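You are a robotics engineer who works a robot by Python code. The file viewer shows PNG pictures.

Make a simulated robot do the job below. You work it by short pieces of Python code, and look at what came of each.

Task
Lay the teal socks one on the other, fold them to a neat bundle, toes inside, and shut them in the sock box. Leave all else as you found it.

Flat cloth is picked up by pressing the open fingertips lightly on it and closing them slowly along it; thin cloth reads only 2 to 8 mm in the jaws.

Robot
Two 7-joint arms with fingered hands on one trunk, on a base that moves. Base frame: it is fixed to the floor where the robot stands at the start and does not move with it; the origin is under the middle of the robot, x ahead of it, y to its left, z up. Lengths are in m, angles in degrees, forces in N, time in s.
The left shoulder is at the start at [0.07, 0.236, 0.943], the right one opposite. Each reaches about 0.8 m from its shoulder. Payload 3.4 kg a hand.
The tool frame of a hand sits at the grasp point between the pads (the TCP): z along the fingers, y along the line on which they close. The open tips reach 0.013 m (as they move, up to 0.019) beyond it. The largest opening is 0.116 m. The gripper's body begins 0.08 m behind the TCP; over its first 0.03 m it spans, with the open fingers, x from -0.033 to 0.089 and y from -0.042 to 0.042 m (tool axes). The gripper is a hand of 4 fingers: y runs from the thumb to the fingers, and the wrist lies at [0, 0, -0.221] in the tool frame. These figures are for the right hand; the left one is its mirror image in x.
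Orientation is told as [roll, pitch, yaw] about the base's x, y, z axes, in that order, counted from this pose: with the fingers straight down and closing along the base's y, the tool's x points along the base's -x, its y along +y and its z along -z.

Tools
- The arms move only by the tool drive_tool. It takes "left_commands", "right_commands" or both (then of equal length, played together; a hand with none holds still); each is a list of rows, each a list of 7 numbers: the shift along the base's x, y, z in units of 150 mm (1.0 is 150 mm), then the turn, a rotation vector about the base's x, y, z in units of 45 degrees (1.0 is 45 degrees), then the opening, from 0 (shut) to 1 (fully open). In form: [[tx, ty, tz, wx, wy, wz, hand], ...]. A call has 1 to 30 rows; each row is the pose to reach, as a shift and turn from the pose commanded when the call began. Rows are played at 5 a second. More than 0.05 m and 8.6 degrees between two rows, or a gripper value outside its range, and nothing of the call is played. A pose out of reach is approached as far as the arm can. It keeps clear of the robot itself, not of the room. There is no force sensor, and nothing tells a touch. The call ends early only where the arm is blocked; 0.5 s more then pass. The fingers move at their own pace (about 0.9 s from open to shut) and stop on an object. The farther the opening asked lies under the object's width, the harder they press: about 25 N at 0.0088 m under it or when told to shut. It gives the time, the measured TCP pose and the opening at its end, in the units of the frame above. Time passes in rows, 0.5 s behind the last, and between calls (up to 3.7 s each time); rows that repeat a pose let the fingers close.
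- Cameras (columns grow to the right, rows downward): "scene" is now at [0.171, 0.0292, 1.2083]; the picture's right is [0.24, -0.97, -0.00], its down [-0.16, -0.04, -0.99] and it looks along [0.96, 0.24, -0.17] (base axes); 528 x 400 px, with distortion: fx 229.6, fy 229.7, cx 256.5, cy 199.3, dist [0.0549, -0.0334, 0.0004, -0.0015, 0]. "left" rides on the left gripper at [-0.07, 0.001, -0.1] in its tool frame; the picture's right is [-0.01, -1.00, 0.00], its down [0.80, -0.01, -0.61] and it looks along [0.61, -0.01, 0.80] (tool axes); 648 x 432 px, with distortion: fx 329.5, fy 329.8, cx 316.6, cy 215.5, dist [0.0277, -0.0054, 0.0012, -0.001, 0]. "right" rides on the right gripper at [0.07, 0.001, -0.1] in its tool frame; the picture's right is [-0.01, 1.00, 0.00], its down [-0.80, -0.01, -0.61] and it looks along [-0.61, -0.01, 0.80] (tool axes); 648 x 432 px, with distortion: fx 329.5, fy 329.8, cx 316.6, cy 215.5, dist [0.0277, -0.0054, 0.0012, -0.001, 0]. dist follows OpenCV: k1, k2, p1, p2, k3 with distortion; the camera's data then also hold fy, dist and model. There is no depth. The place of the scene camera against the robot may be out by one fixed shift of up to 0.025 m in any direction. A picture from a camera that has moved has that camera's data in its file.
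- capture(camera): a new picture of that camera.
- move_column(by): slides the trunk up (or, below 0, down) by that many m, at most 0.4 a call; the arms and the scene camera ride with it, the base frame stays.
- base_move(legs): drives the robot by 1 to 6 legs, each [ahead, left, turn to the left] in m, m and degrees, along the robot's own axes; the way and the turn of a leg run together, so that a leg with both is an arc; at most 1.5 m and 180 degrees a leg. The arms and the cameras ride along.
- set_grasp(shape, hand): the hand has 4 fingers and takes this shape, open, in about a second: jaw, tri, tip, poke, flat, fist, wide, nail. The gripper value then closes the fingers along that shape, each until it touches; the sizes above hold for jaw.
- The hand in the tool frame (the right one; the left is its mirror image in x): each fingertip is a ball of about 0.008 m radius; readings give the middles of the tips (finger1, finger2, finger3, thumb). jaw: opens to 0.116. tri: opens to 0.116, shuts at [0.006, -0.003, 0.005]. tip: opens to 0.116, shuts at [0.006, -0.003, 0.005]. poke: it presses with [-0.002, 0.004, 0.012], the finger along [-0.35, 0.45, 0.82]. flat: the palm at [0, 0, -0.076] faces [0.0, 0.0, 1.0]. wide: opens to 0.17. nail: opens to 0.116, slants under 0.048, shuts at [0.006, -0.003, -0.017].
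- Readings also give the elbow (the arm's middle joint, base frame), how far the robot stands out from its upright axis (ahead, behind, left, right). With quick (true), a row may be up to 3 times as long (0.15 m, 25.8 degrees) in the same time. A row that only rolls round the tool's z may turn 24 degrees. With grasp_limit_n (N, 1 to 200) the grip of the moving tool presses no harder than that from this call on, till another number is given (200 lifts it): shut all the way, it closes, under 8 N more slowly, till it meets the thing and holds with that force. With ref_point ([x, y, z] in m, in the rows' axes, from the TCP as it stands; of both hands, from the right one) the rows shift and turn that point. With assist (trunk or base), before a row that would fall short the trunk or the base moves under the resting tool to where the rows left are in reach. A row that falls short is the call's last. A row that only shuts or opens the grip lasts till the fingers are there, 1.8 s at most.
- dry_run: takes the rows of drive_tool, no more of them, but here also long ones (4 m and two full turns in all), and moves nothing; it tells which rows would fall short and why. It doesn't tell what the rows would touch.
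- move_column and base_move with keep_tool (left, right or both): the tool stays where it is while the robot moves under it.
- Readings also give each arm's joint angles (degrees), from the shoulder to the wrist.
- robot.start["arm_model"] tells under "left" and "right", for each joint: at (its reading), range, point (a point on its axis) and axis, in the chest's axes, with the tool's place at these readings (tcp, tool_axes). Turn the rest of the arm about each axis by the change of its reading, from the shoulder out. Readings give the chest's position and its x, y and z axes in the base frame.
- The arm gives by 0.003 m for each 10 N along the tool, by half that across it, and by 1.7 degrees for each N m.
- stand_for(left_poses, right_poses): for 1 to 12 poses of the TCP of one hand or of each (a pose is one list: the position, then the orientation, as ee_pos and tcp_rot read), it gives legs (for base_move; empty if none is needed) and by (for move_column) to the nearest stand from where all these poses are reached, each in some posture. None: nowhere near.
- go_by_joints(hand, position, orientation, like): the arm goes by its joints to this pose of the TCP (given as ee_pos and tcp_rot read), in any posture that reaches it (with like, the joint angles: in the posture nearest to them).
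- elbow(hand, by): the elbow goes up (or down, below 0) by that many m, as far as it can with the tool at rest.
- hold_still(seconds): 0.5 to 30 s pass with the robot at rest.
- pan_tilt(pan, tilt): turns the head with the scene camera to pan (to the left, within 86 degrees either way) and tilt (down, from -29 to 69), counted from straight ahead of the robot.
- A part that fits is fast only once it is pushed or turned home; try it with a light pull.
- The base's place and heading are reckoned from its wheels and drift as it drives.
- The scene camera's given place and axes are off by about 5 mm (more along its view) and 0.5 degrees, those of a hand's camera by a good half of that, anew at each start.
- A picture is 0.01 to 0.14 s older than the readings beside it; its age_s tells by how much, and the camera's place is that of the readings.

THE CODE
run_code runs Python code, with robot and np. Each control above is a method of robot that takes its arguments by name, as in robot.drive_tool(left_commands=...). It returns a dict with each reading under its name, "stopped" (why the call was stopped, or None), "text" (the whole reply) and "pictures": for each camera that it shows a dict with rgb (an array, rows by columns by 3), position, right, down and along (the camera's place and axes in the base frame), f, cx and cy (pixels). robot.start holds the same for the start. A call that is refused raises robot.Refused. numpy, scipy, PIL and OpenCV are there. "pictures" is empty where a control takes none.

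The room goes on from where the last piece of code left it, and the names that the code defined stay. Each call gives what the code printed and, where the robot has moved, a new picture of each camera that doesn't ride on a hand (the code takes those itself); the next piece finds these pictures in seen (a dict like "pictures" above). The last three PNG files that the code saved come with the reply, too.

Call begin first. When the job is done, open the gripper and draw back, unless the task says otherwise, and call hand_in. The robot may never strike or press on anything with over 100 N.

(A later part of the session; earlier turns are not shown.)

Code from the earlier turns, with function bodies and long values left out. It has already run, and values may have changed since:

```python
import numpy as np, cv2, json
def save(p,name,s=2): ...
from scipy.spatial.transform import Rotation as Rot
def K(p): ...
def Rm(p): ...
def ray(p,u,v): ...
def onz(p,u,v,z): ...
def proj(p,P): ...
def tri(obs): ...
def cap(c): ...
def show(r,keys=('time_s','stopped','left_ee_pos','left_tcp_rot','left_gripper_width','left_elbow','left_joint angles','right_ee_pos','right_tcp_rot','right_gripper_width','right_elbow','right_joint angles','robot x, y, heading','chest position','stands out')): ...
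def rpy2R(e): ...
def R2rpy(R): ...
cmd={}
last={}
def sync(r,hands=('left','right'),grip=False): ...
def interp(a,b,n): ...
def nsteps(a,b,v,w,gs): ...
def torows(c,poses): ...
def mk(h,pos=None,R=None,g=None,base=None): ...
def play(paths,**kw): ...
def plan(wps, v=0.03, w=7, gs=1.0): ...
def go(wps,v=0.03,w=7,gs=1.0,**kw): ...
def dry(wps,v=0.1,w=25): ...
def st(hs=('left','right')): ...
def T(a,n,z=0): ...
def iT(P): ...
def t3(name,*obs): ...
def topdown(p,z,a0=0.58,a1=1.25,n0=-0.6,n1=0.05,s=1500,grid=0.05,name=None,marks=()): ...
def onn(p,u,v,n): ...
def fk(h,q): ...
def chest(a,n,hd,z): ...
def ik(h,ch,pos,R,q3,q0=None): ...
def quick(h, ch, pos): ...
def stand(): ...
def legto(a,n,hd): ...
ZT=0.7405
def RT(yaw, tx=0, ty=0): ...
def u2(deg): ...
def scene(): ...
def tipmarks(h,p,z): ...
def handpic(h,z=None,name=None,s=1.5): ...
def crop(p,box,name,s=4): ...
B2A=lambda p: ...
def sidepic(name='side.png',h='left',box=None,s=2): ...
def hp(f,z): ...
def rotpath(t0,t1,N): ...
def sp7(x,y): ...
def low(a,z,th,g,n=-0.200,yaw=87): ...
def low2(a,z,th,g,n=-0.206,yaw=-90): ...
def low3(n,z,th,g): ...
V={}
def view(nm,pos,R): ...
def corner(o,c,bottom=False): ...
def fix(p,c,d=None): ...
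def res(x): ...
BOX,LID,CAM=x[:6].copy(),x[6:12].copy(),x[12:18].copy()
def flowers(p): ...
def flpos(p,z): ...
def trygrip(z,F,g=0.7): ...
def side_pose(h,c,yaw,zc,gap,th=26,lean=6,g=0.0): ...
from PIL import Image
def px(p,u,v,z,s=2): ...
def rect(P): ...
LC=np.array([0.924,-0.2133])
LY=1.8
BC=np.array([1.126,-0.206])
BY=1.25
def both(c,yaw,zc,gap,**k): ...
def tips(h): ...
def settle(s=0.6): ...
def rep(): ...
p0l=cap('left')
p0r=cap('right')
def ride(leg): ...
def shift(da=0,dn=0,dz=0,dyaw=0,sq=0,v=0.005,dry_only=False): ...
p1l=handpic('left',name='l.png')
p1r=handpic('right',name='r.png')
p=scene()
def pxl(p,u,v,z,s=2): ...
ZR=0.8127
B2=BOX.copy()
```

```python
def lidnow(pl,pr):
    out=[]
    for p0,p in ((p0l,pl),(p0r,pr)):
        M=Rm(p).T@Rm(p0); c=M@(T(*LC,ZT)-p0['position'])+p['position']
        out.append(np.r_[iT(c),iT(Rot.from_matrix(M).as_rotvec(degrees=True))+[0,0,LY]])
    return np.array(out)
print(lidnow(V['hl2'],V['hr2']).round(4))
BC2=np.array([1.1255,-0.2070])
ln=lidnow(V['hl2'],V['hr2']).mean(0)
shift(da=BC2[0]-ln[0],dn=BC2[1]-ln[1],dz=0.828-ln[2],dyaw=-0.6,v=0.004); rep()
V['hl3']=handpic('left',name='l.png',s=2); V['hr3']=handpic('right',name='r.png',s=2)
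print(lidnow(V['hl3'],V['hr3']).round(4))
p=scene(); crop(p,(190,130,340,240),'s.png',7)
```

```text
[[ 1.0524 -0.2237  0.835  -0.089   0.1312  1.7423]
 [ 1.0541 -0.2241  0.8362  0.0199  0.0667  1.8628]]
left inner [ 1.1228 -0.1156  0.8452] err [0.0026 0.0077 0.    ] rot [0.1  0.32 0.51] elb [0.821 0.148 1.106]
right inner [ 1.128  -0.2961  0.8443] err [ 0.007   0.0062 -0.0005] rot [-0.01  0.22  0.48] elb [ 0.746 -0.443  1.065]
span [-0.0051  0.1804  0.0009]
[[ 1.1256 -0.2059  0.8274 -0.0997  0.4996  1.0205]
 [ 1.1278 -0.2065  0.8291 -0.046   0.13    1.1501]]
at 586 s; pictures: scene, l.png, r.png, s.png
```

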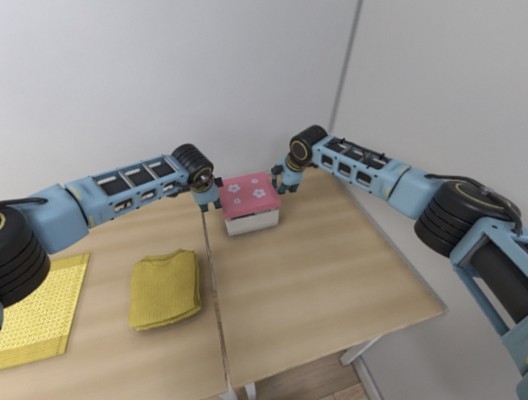

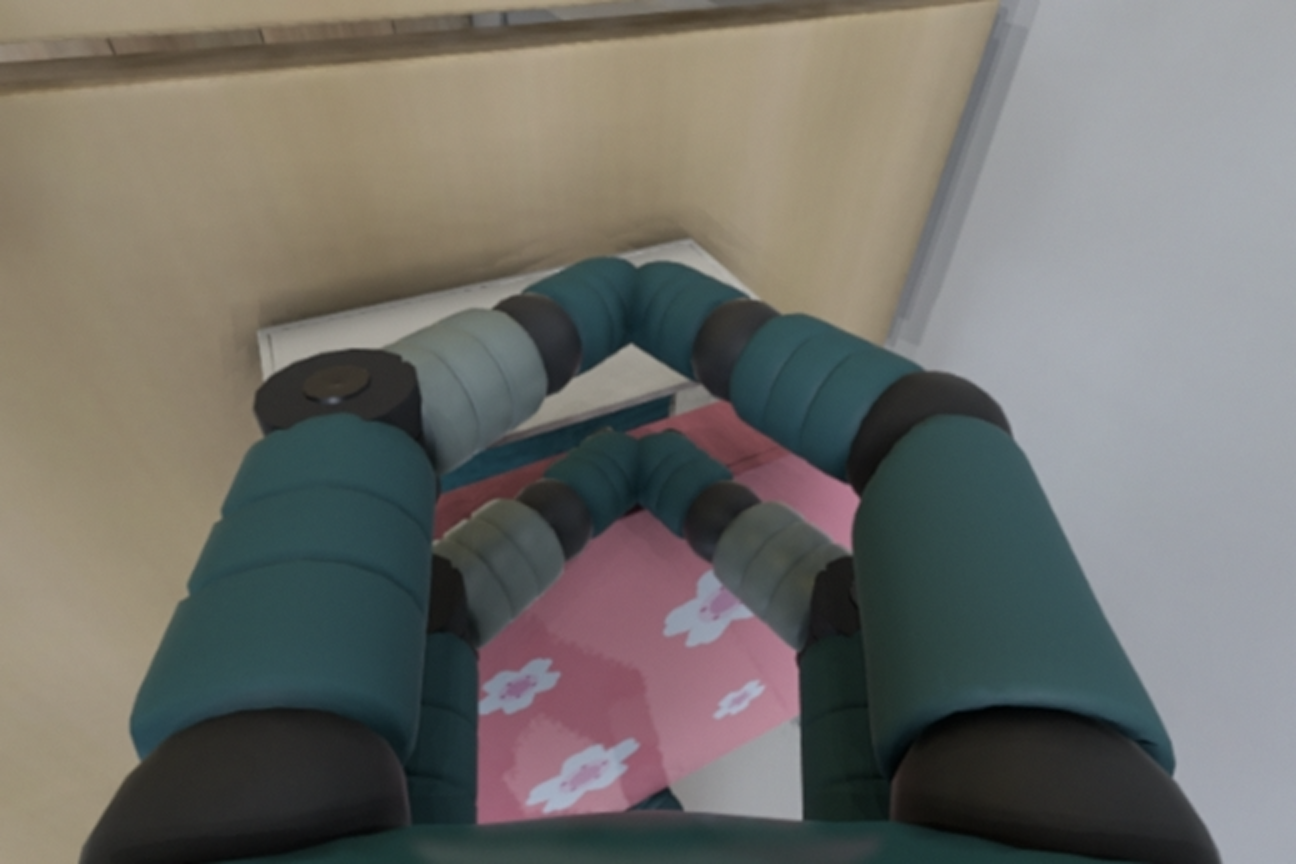

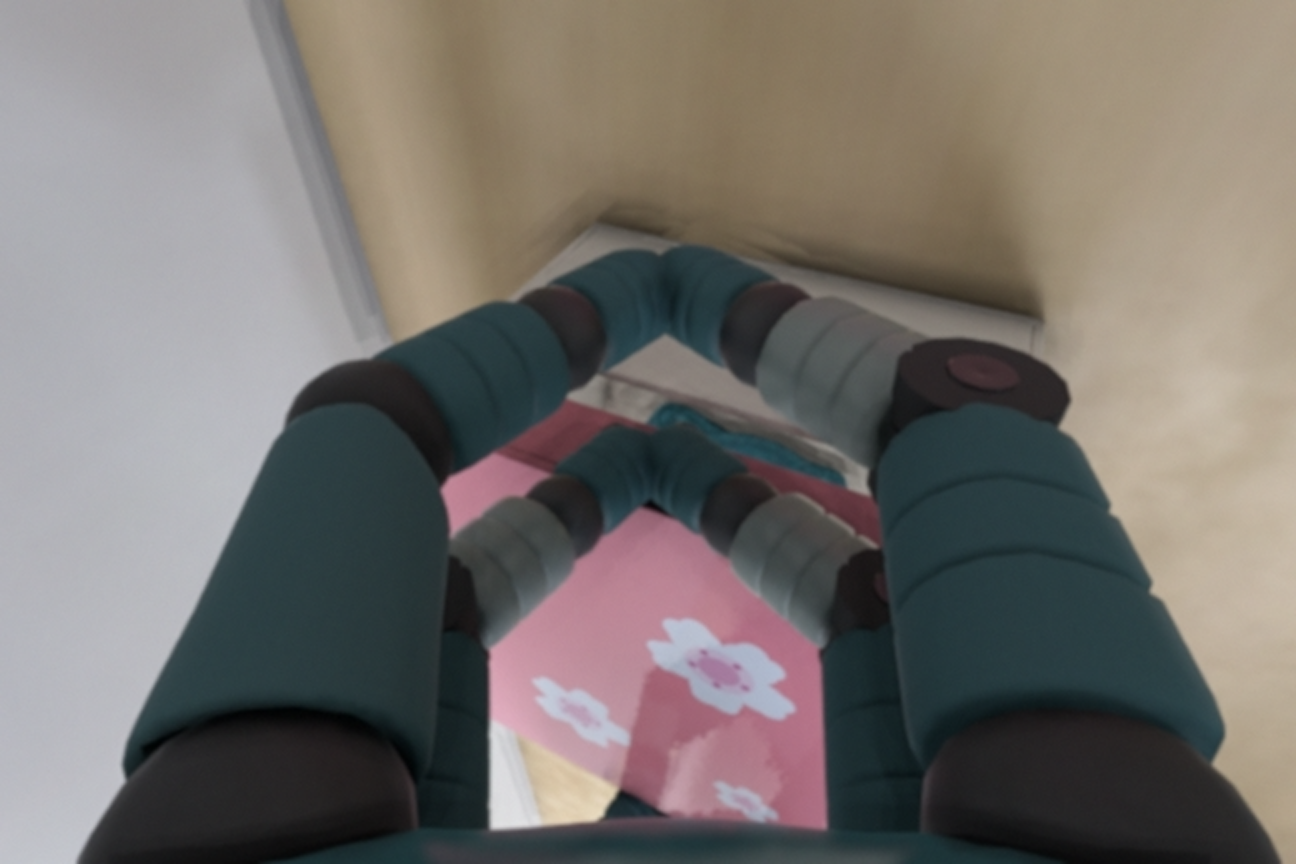

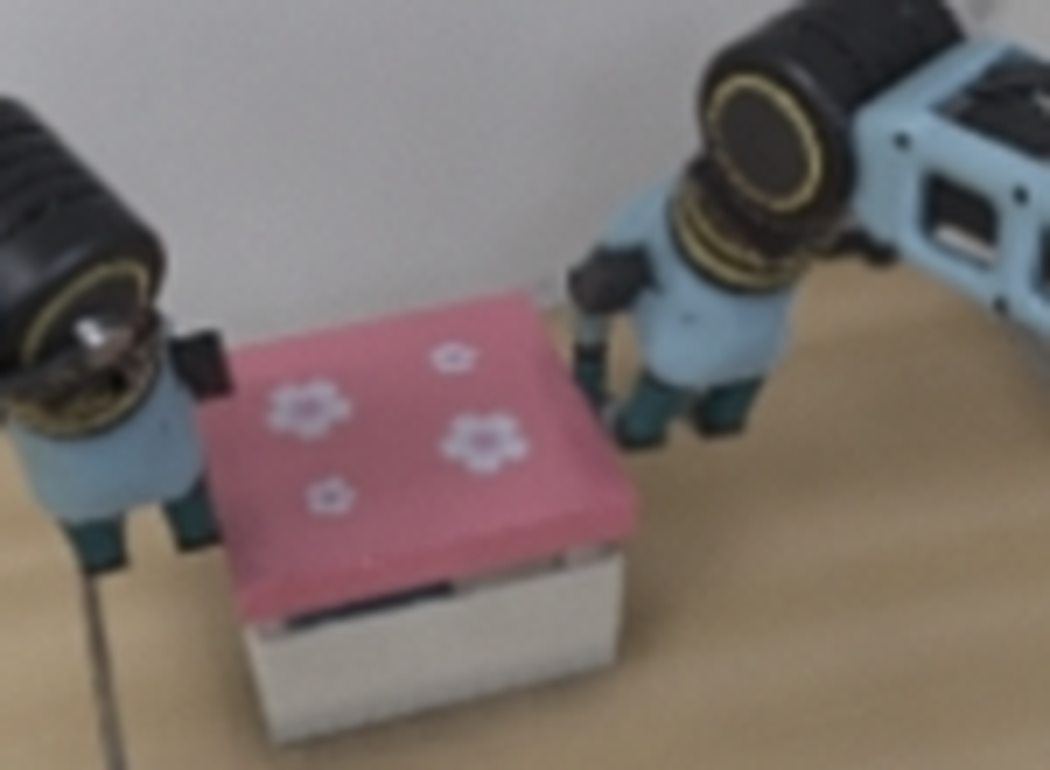

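```python
bl=[pxl(V['hl3'],u,v,ZT) for u,v in [(257,331),(692,238)]]; br=[px(V['hr3'],u,v,ZT) for u,v in [(1042,319),(598,222)]]
print(np.round(bl,4),np.round(br,4), rect(np.array([br[0],bl[0],bl[1],br[1]])))
for z in (0.827,0.829):
    print('lid edge',z,[pxl(V['hl3'],u,v,z).round(4) for u,v in [(441,495),(727,401)]],[px(V['hr3'],u,v,z).round(4) for u,v in [(868,494),(567,400)]])
print('at pick',[pxl(p0l,u,v,ZT).round(4) for u,v in [(441,495),(727,401)]],[px(p0r,u,v,ZT).round(4) for u,v in [(868,494),(567,400)]])
print('rim',[pxl(V['hl3'],u,v,ZR).round(4) for u,v in [(505,436),(695,381)]],[px(V['hr3'],u,v,ZR).round(4) for u,v in [(850,455),(600,372)]])
crop(V['hl3'],(200,160,400,280),'l.png',6); crop(V['hr3'],(260,160,460,280),'r.png',6)
```

```text
[[ 1.0549 -0.1276]
 [ 1.1976 -0.1258]] [[ 1.0557 -0.2883]
 [ 1.1962 -0.2856]] (array([ 1.1261, -0.2068]), np.float64(0.91), np.float64(-0.1), np.float64(0.1416), np.float64(0.1602))
lid edge 0.827 [array([ 1.0867, -0.1244]), array([ 1.1585, -0.1224])] [array([ 1.0861, -0.2881]), array([ 1.159 , -0.2857])]
lid edge 0.829 [array([ 1.0866, -0.1223]), array([ 1.157 , -0.1204])] [array([ 1.0863, -0.2901]), array([ 1.1577, -0.2878])]
at pick [array([ 0.8839, -0.1316]), array([ 0.9558, -0.1293])] [array([ 0.8835, -0.2976]), array([ 0.9548, -0.2943])]
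rim [array([ 1.1052, -0.1263]), array([ 1.1578, -0.1262])] [array([ 1.092 , -0.2839]), array([ 1.1574, -0.2848])]
at 586 s; pictures: l.png, r.png
```

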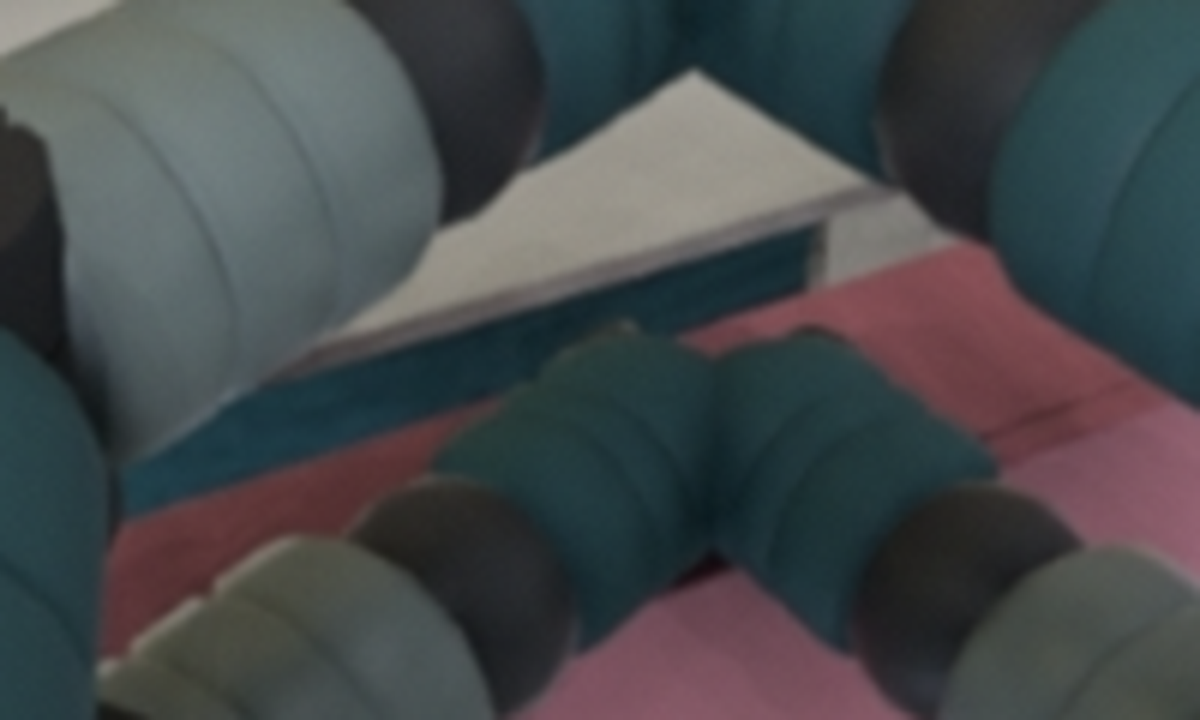

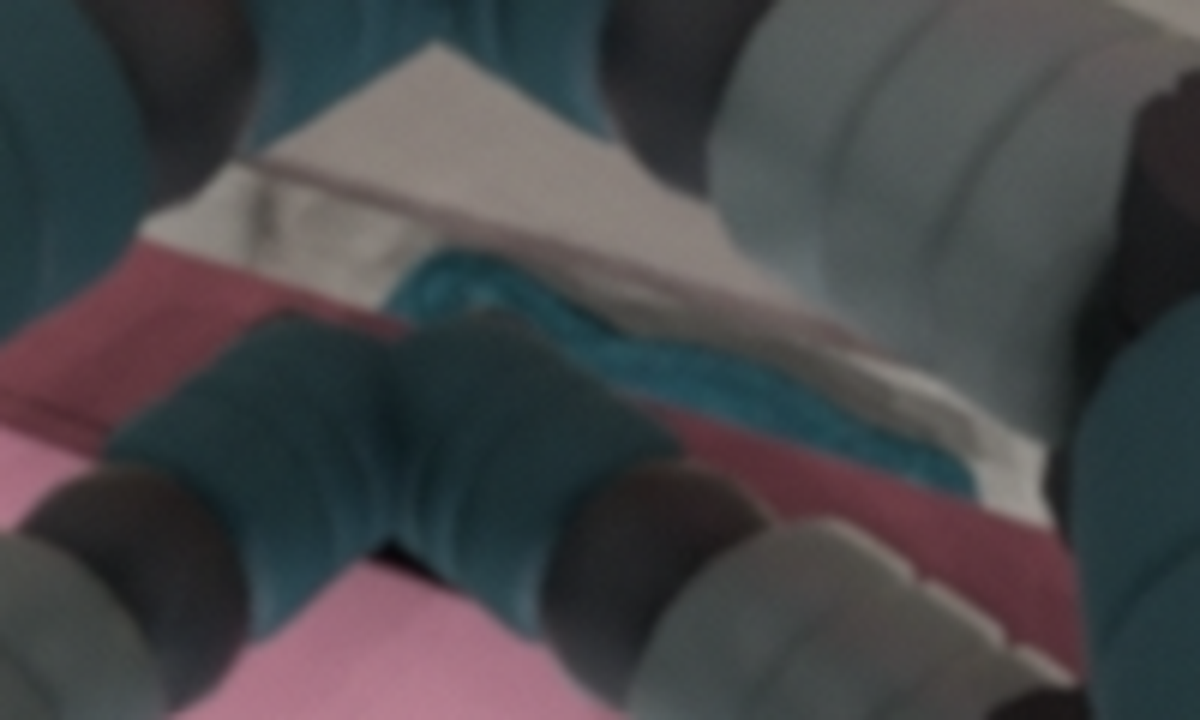

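```python
shift(da=-0.0005,dn=-0.001,dz=-0.011,dyaw=-0.3,v=0.003); 
a=cap('left'); b=cap('right'); print(lidnow(a,b).round(4))
shift(dz=-0.010,v=0.0015); rep()
V['hl4']=handpic('left',name='l.png',s=2); V['hr4']=handpic('right',name='r.png',s=2)
print(lidnow(V['hl4'],V['hr4']).round(4))
p=scene(); crop(p,(190,130,340,240),'s.png',7)
```

```text
[[ 1.1241 -0.2067  0.8185 -0.2771  0.4356  1.0319]
 [ 1.1257 -0.2069  0.8187 -0.0373  0.1076  1.2675]]
left inner [ 1.1225 -0.1166  0.8254] err [0.0023 0.0079 0.0011] rot [-0.    0.22  0.72] elb [0.82  0.146 1.099]
right inner [ 1.1268 -0.2978  0.8223] err [ 0.0068  0.0054 -0.0015] rot [0.1  0.13 0.67] elb [ 0.74  -0.443  1.055]
span [-0.0042  0.1813  0.003 ]
[[ 1.1259 -0.2068  0.8073 -0.2562  0.409   1.1829]
 [ 1.1253 -0.2089  0.8084  0.086   0.1274  1.2688]]
at 590 s; pictures: scene, l.png, r.png, s.png
```

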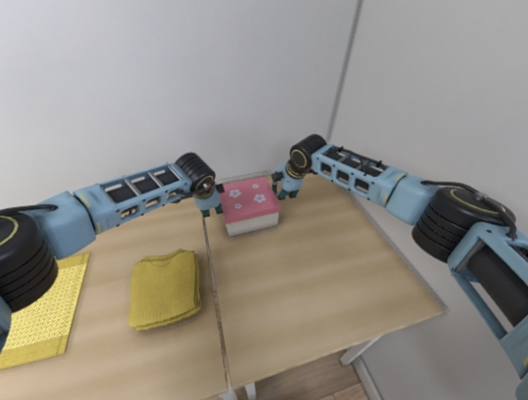

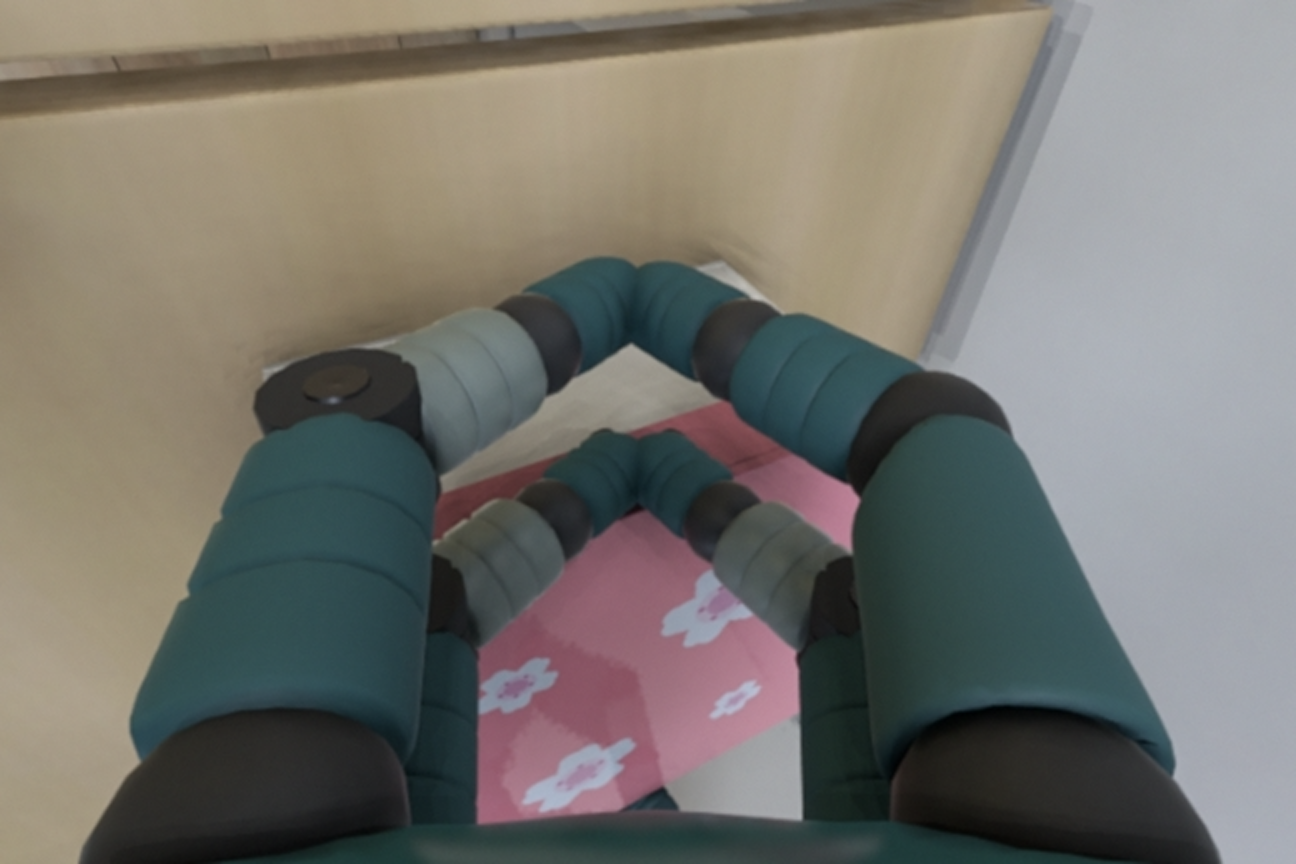

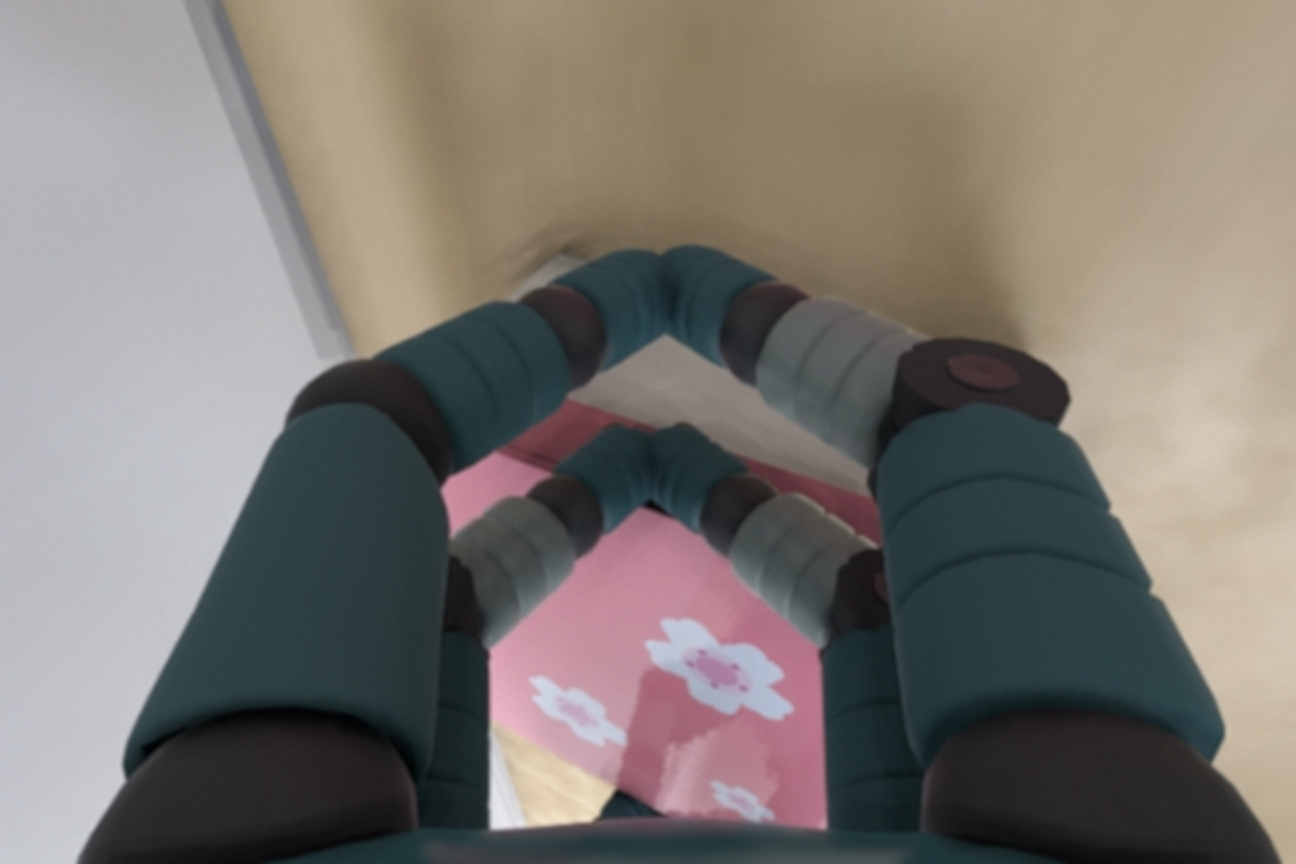

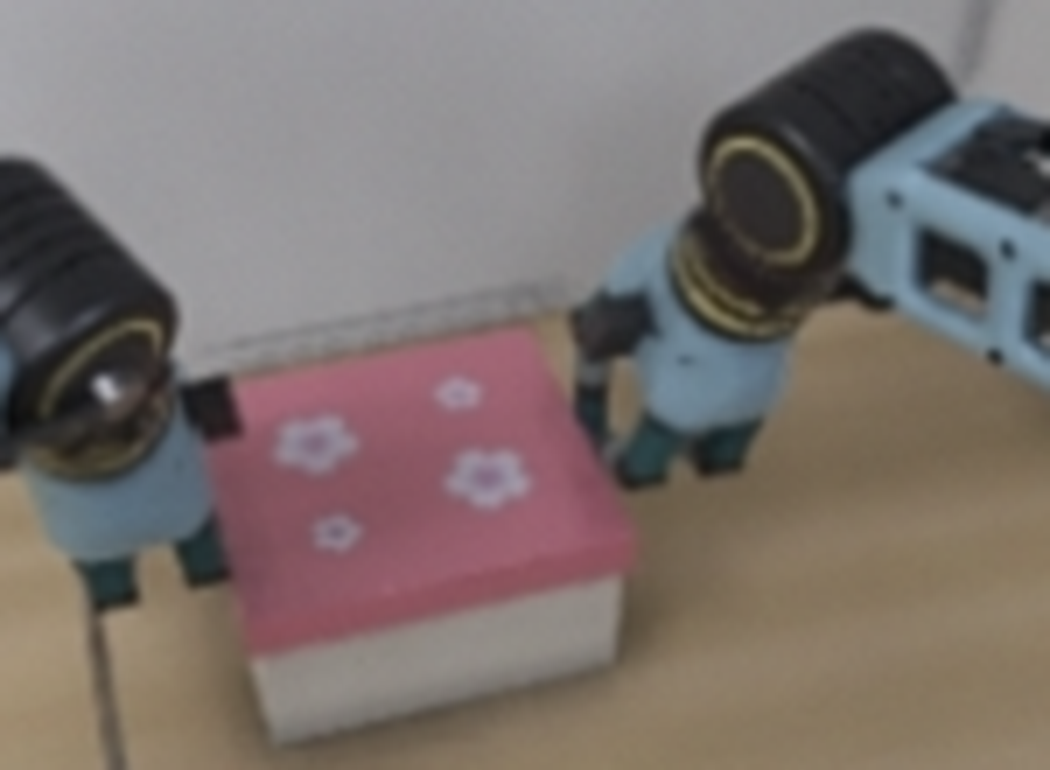

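```python
shift(dz=-0.009,v=0.002); rep(); a=cap('left'); b=cap('right'); print(lidnow(a,b).round(4))
shift(dz=-0.007,v=0.0015); rep()
V['hl5']=handpic('left',name='l.png',s=2); V['hr5']=handpic('right',name='r.png',s=2)
print(lidnow(V['hl5'],V['hr5']).round(4))
p=scene(); crop(p,(190,130,340,240),'s.png',7)
```

```text
left inner [ 1.1234 -0.1166  0.8146] err [ 0.0031  0.0079 -0.0006] rot [0.1  0.22 0.82] elb [0.82  0.142 1.093]
right inner [ 1.1252 -0.2974  0.8143] err [ 0.0053  0.0058 -0.0005] rot [-0.    0.22  0.68] elb [ 0.744 -0.439  1.057]
span [-0.0018  0.1809  0.0003]
[[ 1.125  -0.2075  0.7983 -0.2391  0.4311  0.988 ]
 [ 1.1266 -0.2083  0.7988 -0.0734  0.1905  1.2122]]
left inner [ 1.1226 -0.1156  0.8092] err [0.0023 0.0088 0.001 ] rot [-0.01  0.12  0.73] elb [0.822 0.138 1.092]
right inner [ 1.126  -0.2982  0.8092] err [0.0061 0.0045 0.0001] rot [0.1  0.13 0.67] elb [ 0.743 -0.442  1.054]
span [-0.0034  0.1826  0.    ]
[[ 1.1256 -0.2074  0.7919 -0.2426  0.4298  1.0371]
 [ 1.126  -0.2087  0.7925  0.0957  0.0706  1.1083]]
at 594 s; pictures: scene, l.png, r.png, s.png
```

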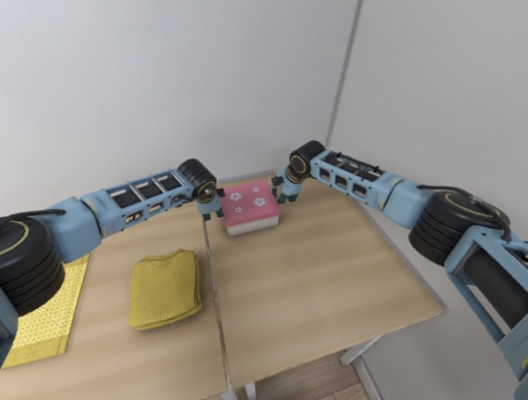

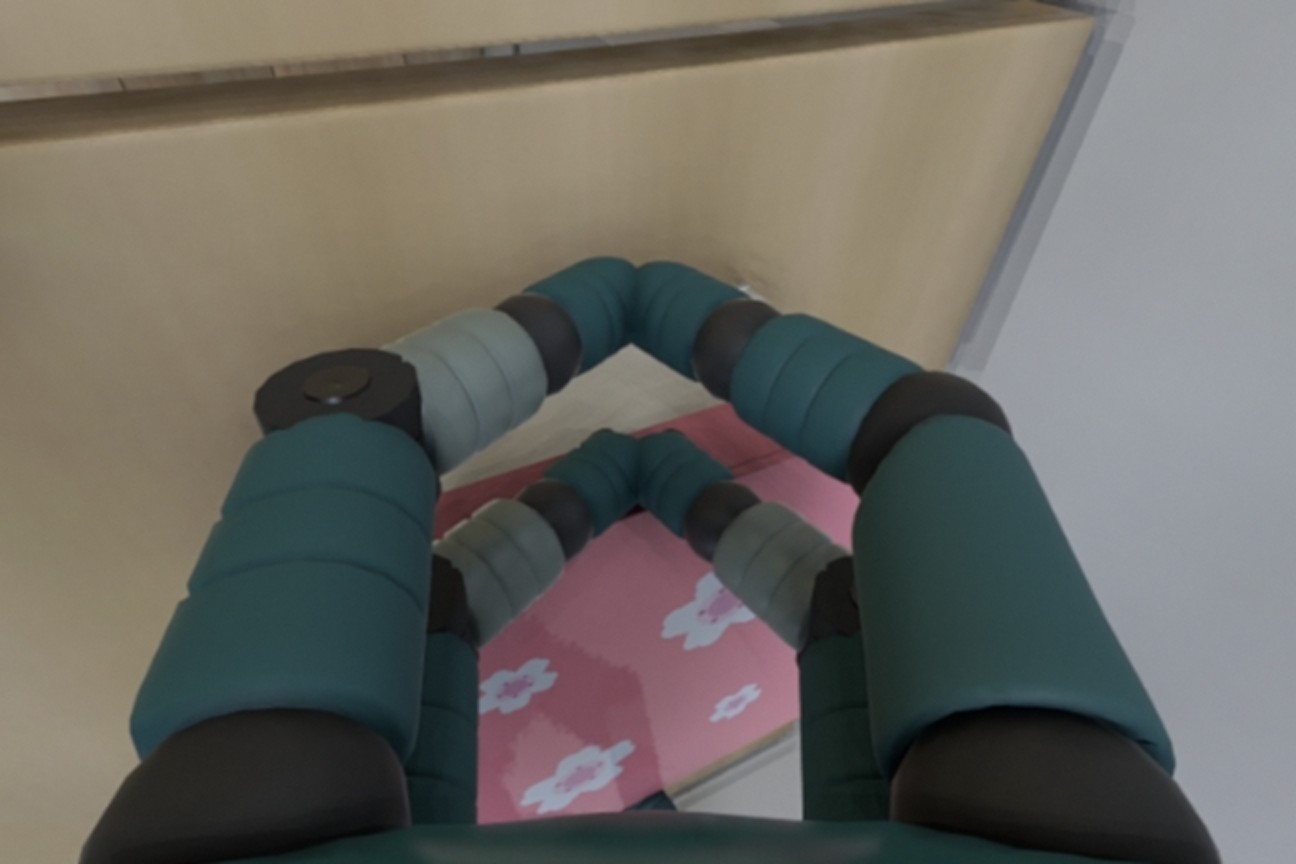

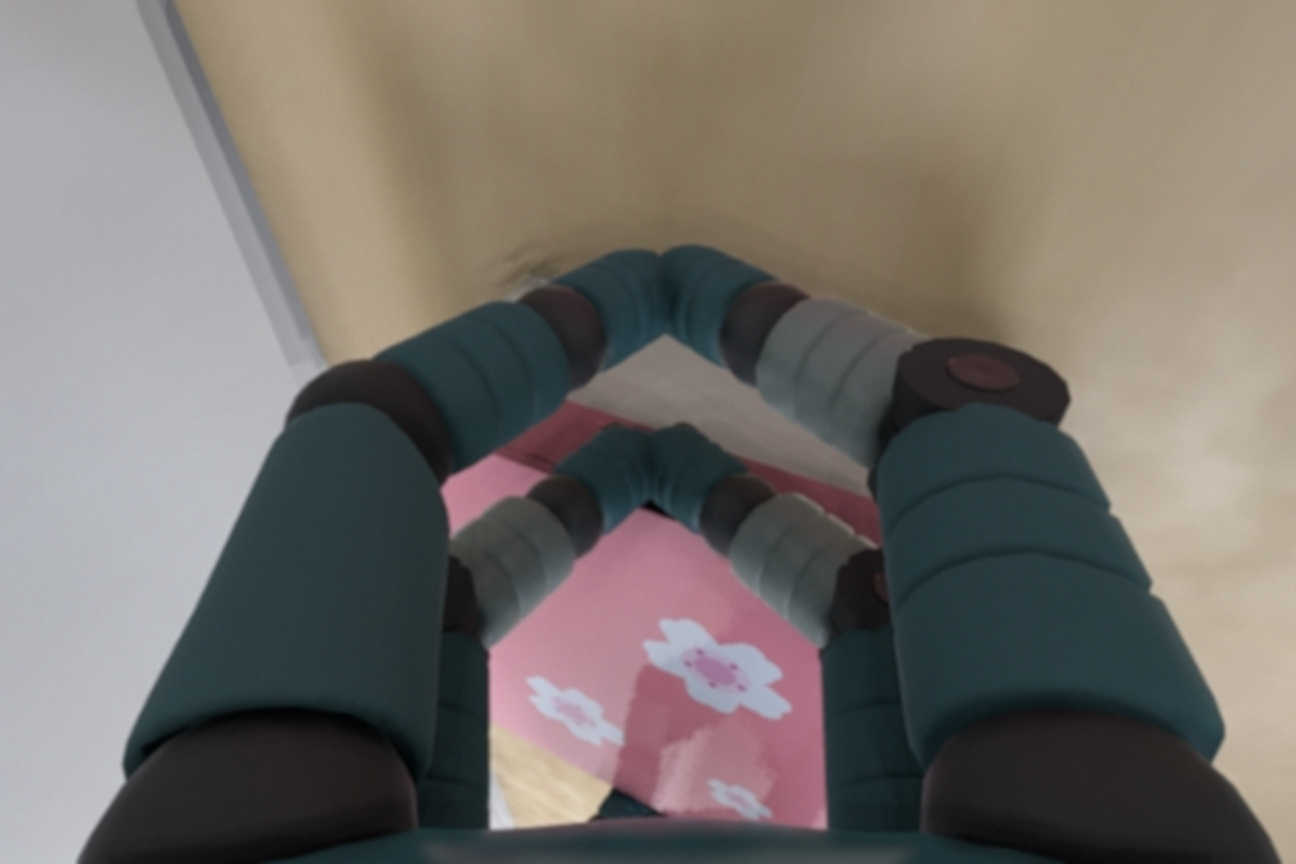

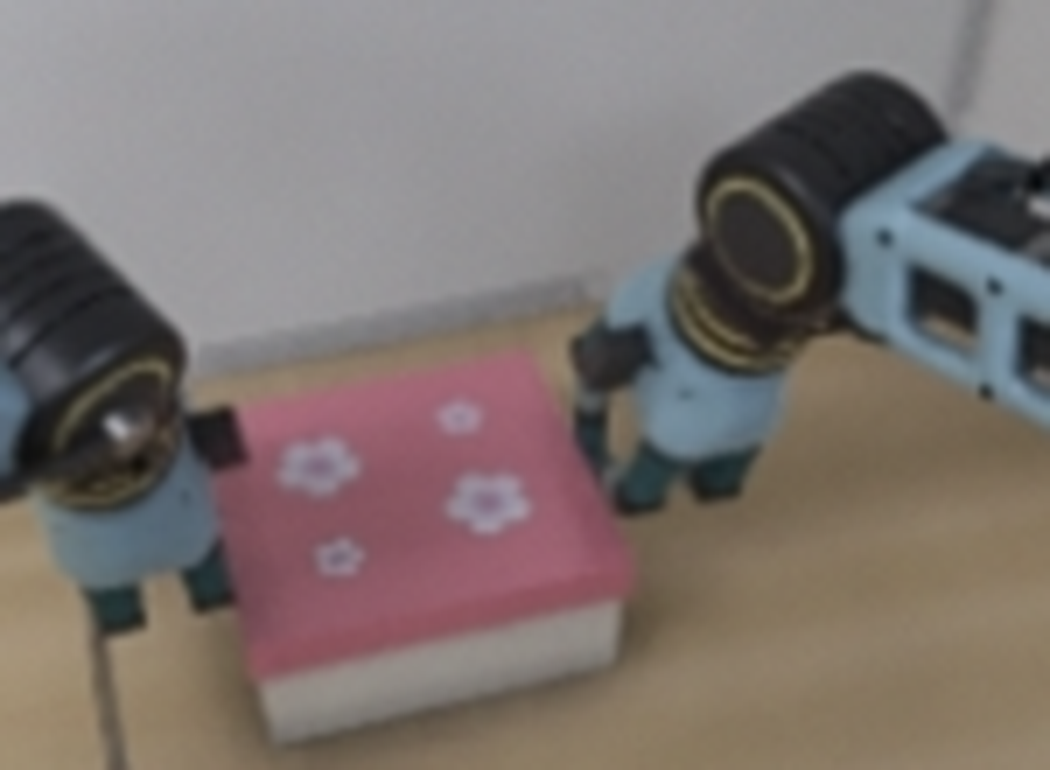

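```python
shift(sq=-0.006,dz=0.0005,v=0.002); rep()
shift(sq=-0.025,dz=0.004,v=0.008)
shift(dz=0.08,da=-0.03,v=0.015); rep()
sync(last)
V['hl6']=handpic('left',name='l.png',s=2); V['hr6']=handpic('right',name='r.png',s=2)
p=scene(); crop(p,(190,130,340,240),'s.png',7)
```

```text
left inner [ 1.1231 -0.1123  0.8092] err [0.0029 0.0061 0.0005] rot [-0.    0.22  0.72] elb [0.82  0.146 1.09 ]
right inner [ 1.1276 -0.3014  0.8084] err [ 0.0069  0.0081 -0.0001] rot [0.2  0.24 0.48] elb [ 0.742 -0.439  1.053]
span [-0.0045  0.1891  0.0008]
left inner [ 1.0927 -0.087   0.8944] err [0.0027 0.0065 0.0016] rot [-0.    0.22  0.82] elb [0.818 0.201 1.137]
right inner [ 1.097  -0.326   0.8916] err [ 0.0061  0.0084 -0.001 ] rot [0.2  0.24 0.48] elb [ 0.719 -0.494  1.082]
span [-0.0043  0.239   0.0028]
at 600 s; pictures: scene, l.png, r.png, s.png
```

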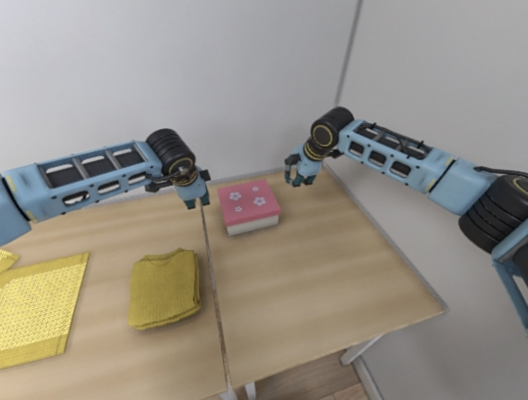

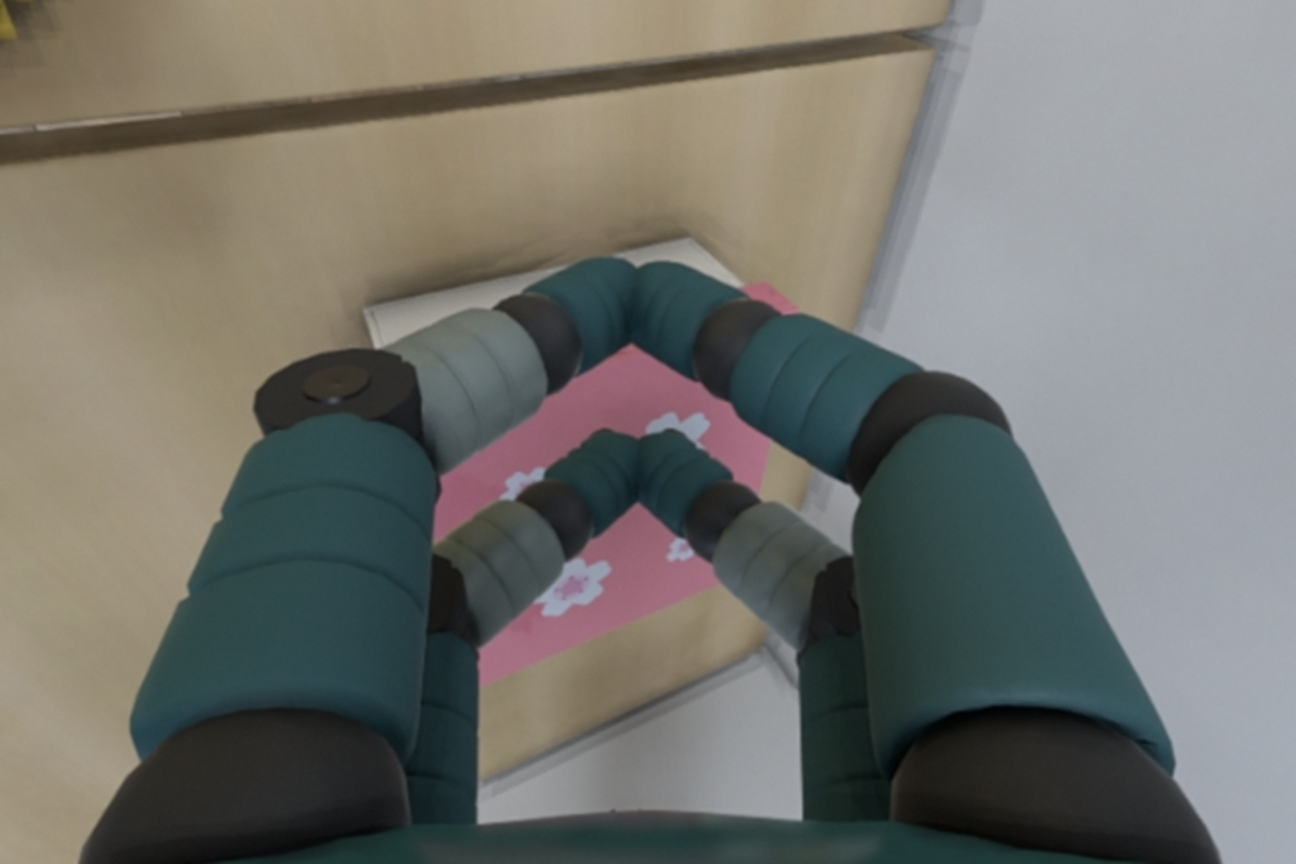

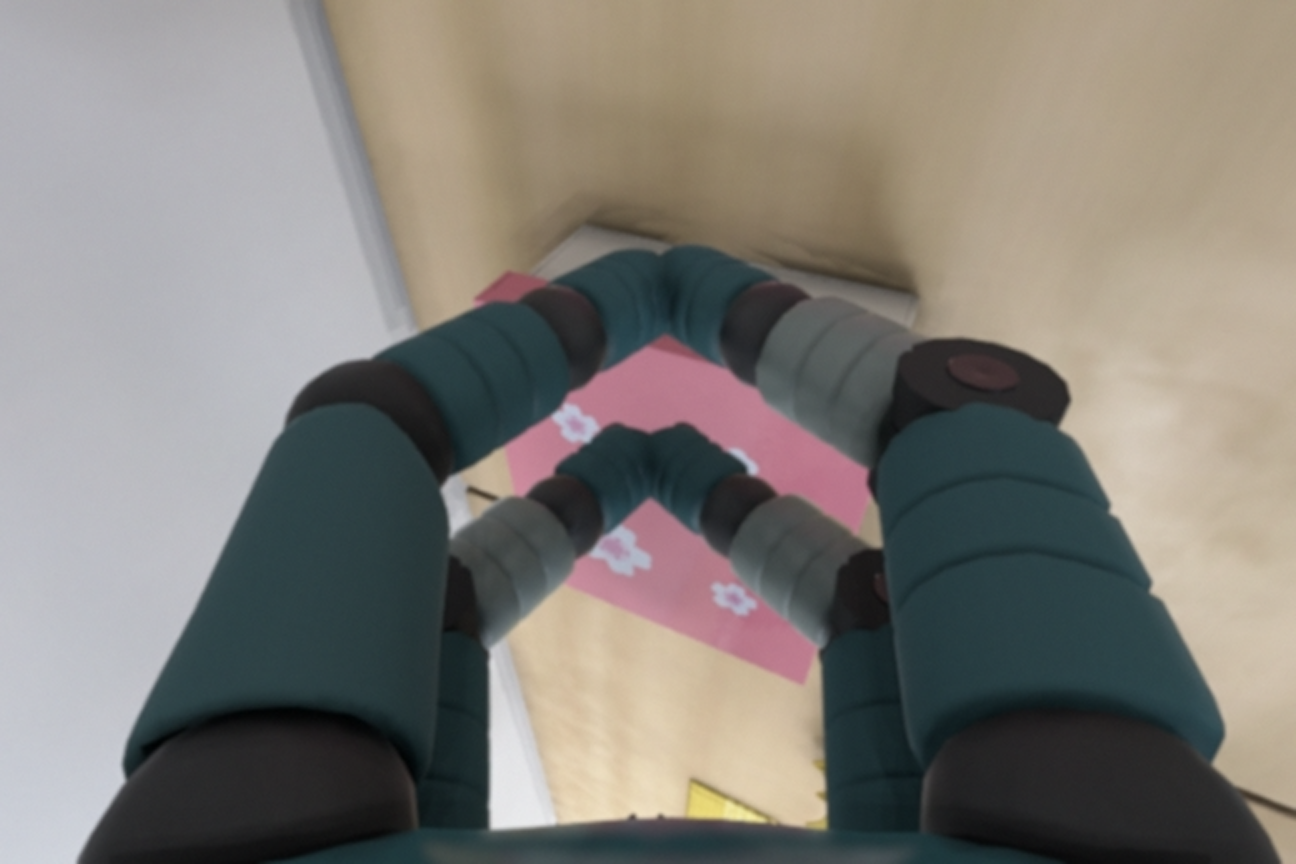

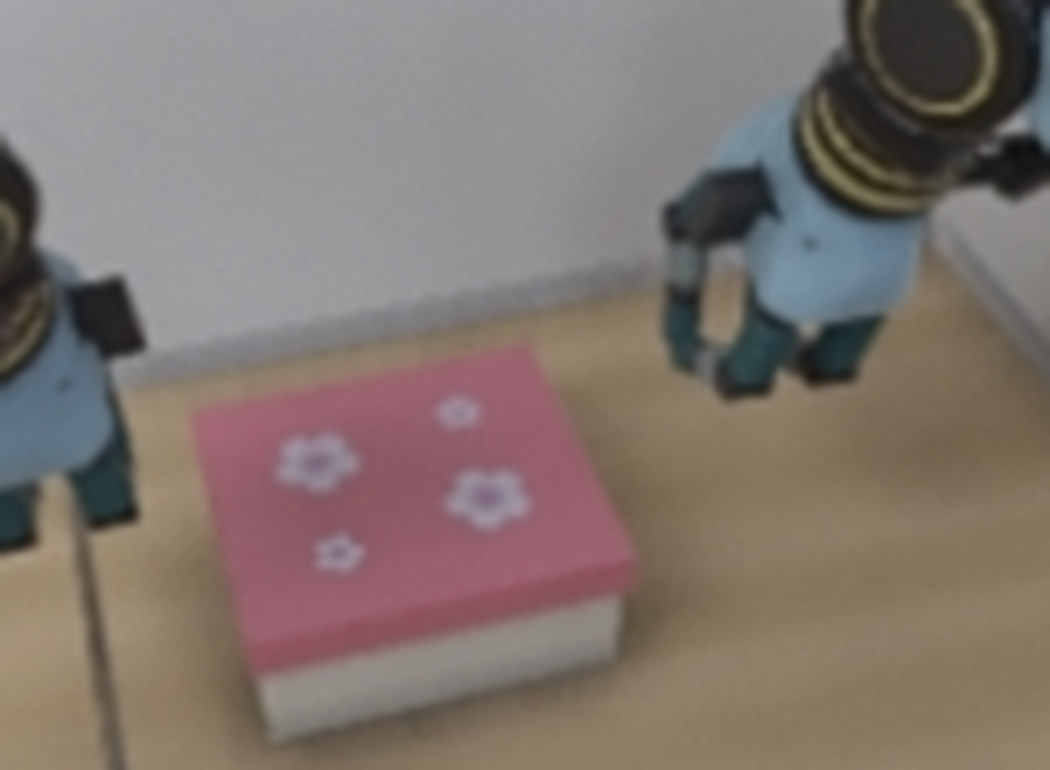

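```python
r=go([dict(left=dict(g=1),right=dict(g=1))]); settle(1.0)
V['hl7']=handpic('left',name='l.png',s=2); V['hr7']=handpic('right',name='r.png',s=2)
```

```text
at 602 s; pictures: scene, l.png, r.png
```

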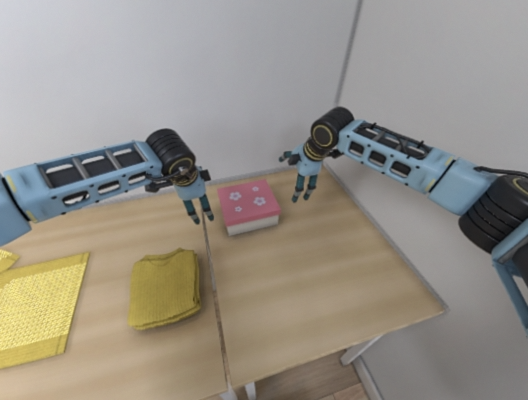

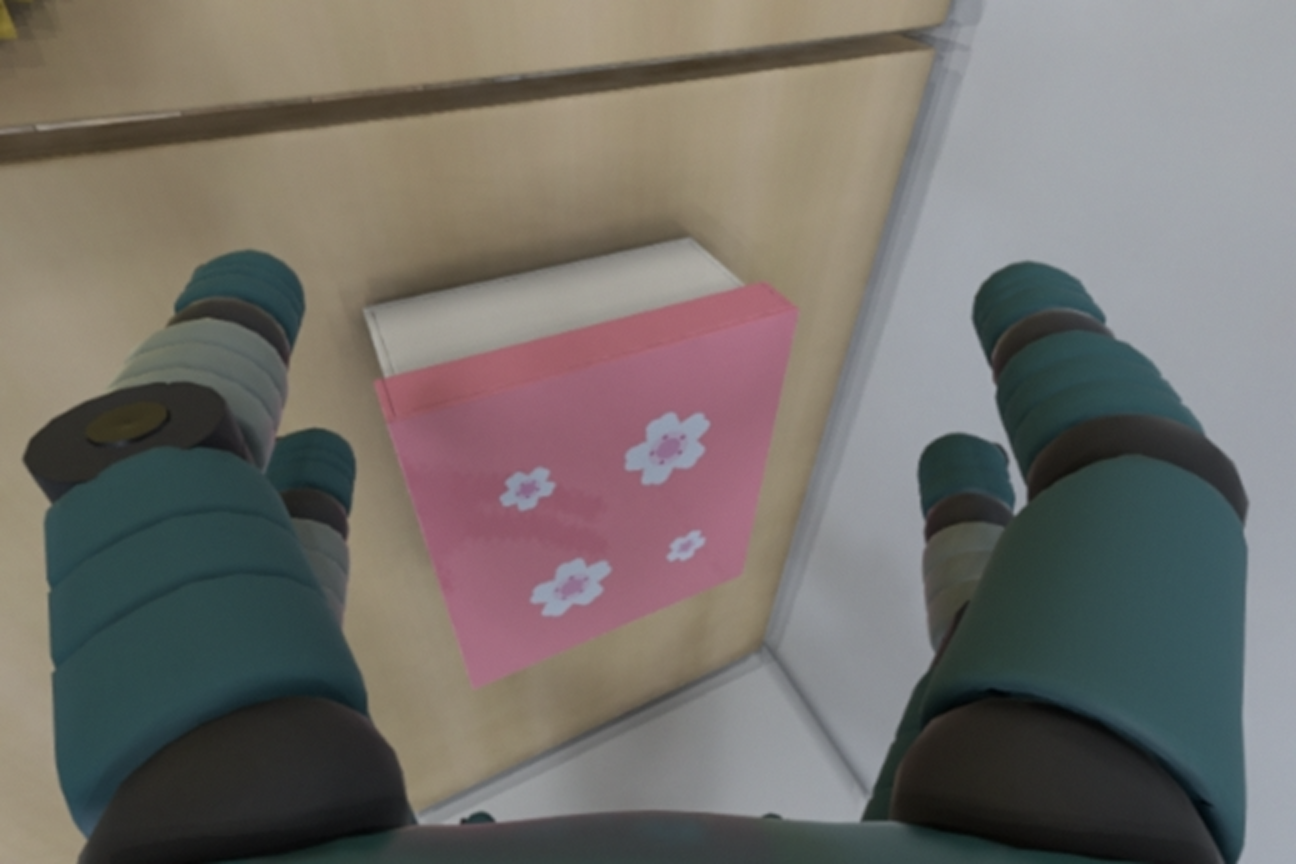

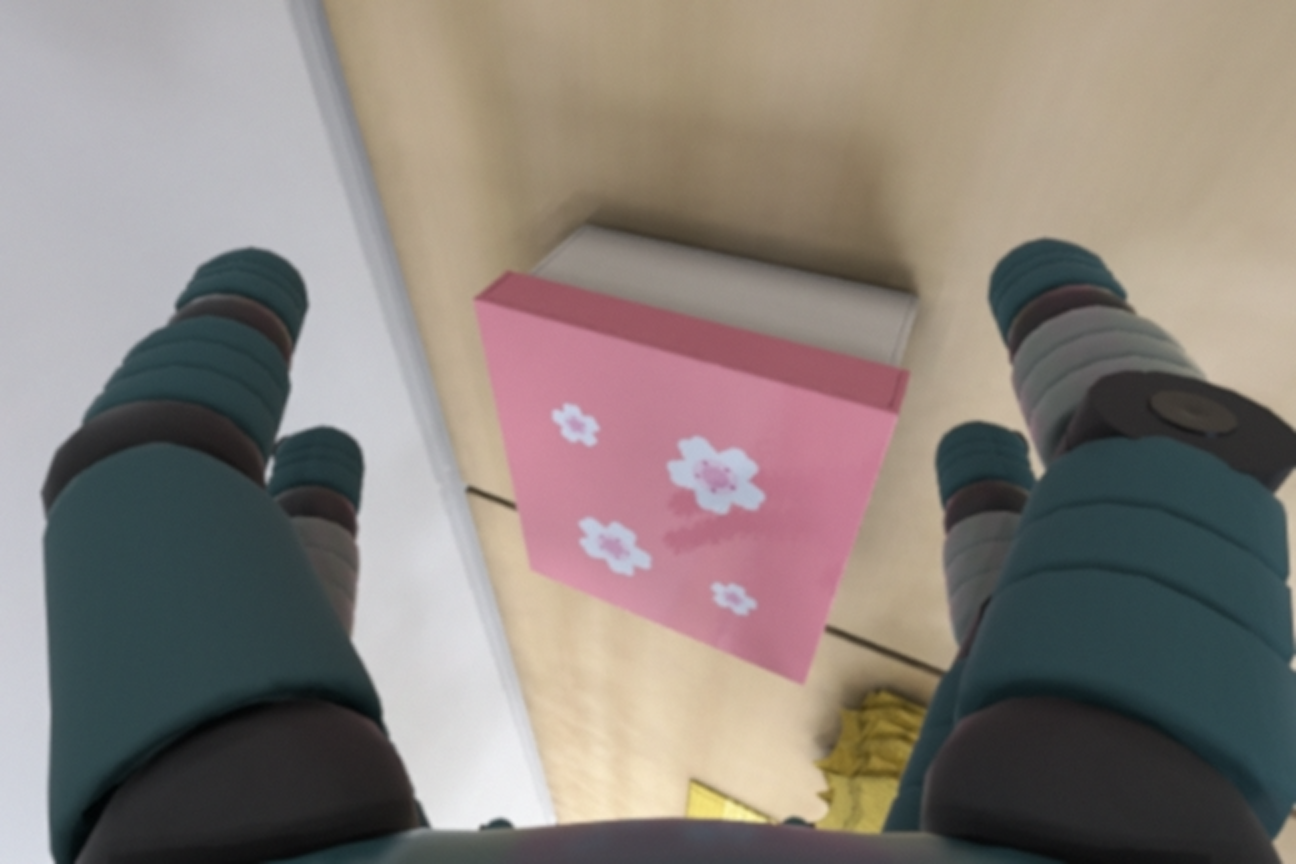

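```python
pl=V['hl7']; pr=fix(V['hr7'],CAM)
def rayof(p,u,v):
    P=onz(p,(u+0.5)/2-0.5,(v+0.5)/2-0.5,0.7); d=P-p['position']; return p['position'],d/np.linalg.norm(d)
def tri2(rs):
    A=sum(np.eye(3)-np.outer(d,d) for o,d in rs); b=sum((np.eye(3)-np.outer(d,d))@o for o,d in rs); return np.linalg.solve(A,b)
for nm,a,b in [('FL',(387,424),(804,685)),('BL',(798,308),(532,570)),('BR',(742,575),(474,299)),('FR',(474,688),(899,413))]:
    print(nm,iT(tri2([rayof(pl,*a),rayof(pr,*b)])).round(4))
print('box bottom',[pxl(pl,u,v,ZT).round(4) for u,v in [(363,308),(690,236)]],[px(V['hr7'],u,v,ZT).round(4) for u,v in [(918,296),(586,223)]])
```

```text
FL [ 1.0483 -0.1239  0.8158]
BL [ 1.1966 -0.1194  0.8163]
BR [ 1.2008 -0.2893  0.8165]
FR [ 1.052  -0.2936  0.8157]
box bottom [array([ 1.0543, -0.1288]), array([ 1.1958, -0.1261])] [array([ 1.0552, -0.2884]), array([ 1.1952, -0.286 ])]
at 602 s; pictures: none, as the robot has not moved
```

```python
shift(dz=0.08,v=0.02); print(iT(last['right_elbow']).round(3))
r=robot.base_move(legs=[[-0.22,0.02,0]]); print(r['stopped']); sync(r); print(stand(), iT(last['right_elbow']).round(3))
r=robot.pan_tilt(pan=10,tilt=38); sync(r); settle(2)
p=scene(); Image.fromarray(cv2.resize(p['rgb'],None,fx=2.2,fy=2.2,interpolation=cv2.INTER_CUBIC)).save('s.png'); st()
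```

```text
[ 0.722 -0.49   1.119]
None
[ 0.23497047 -0.04093321 -5.7       ] [ 0.501 -0.446  1.119]
left pos [0.8257 0.2711 0.9759] cmd [0.8257 0.2708 0.9755] rot [-25.8, 5.5, 108.5] w 0.1144 elb [0.4733, 0.4333, 1.1715] q [99.6, 23.2, -95.6, 78.4, -101.4, 72.5, 63.1]
right pos [0.9278 0.0142 0.9749] cmd [0.9278 0.0141 0.9749] rot [-25.9, -5.6, 113.4] w 0.1154 elb [0.6248, -0.2506, 1.1207] q [85.3, 37.4, -74.0, 73.0, 75.9, -75.6, -153.0]
at 609 s; pictures: scene, s.png
```

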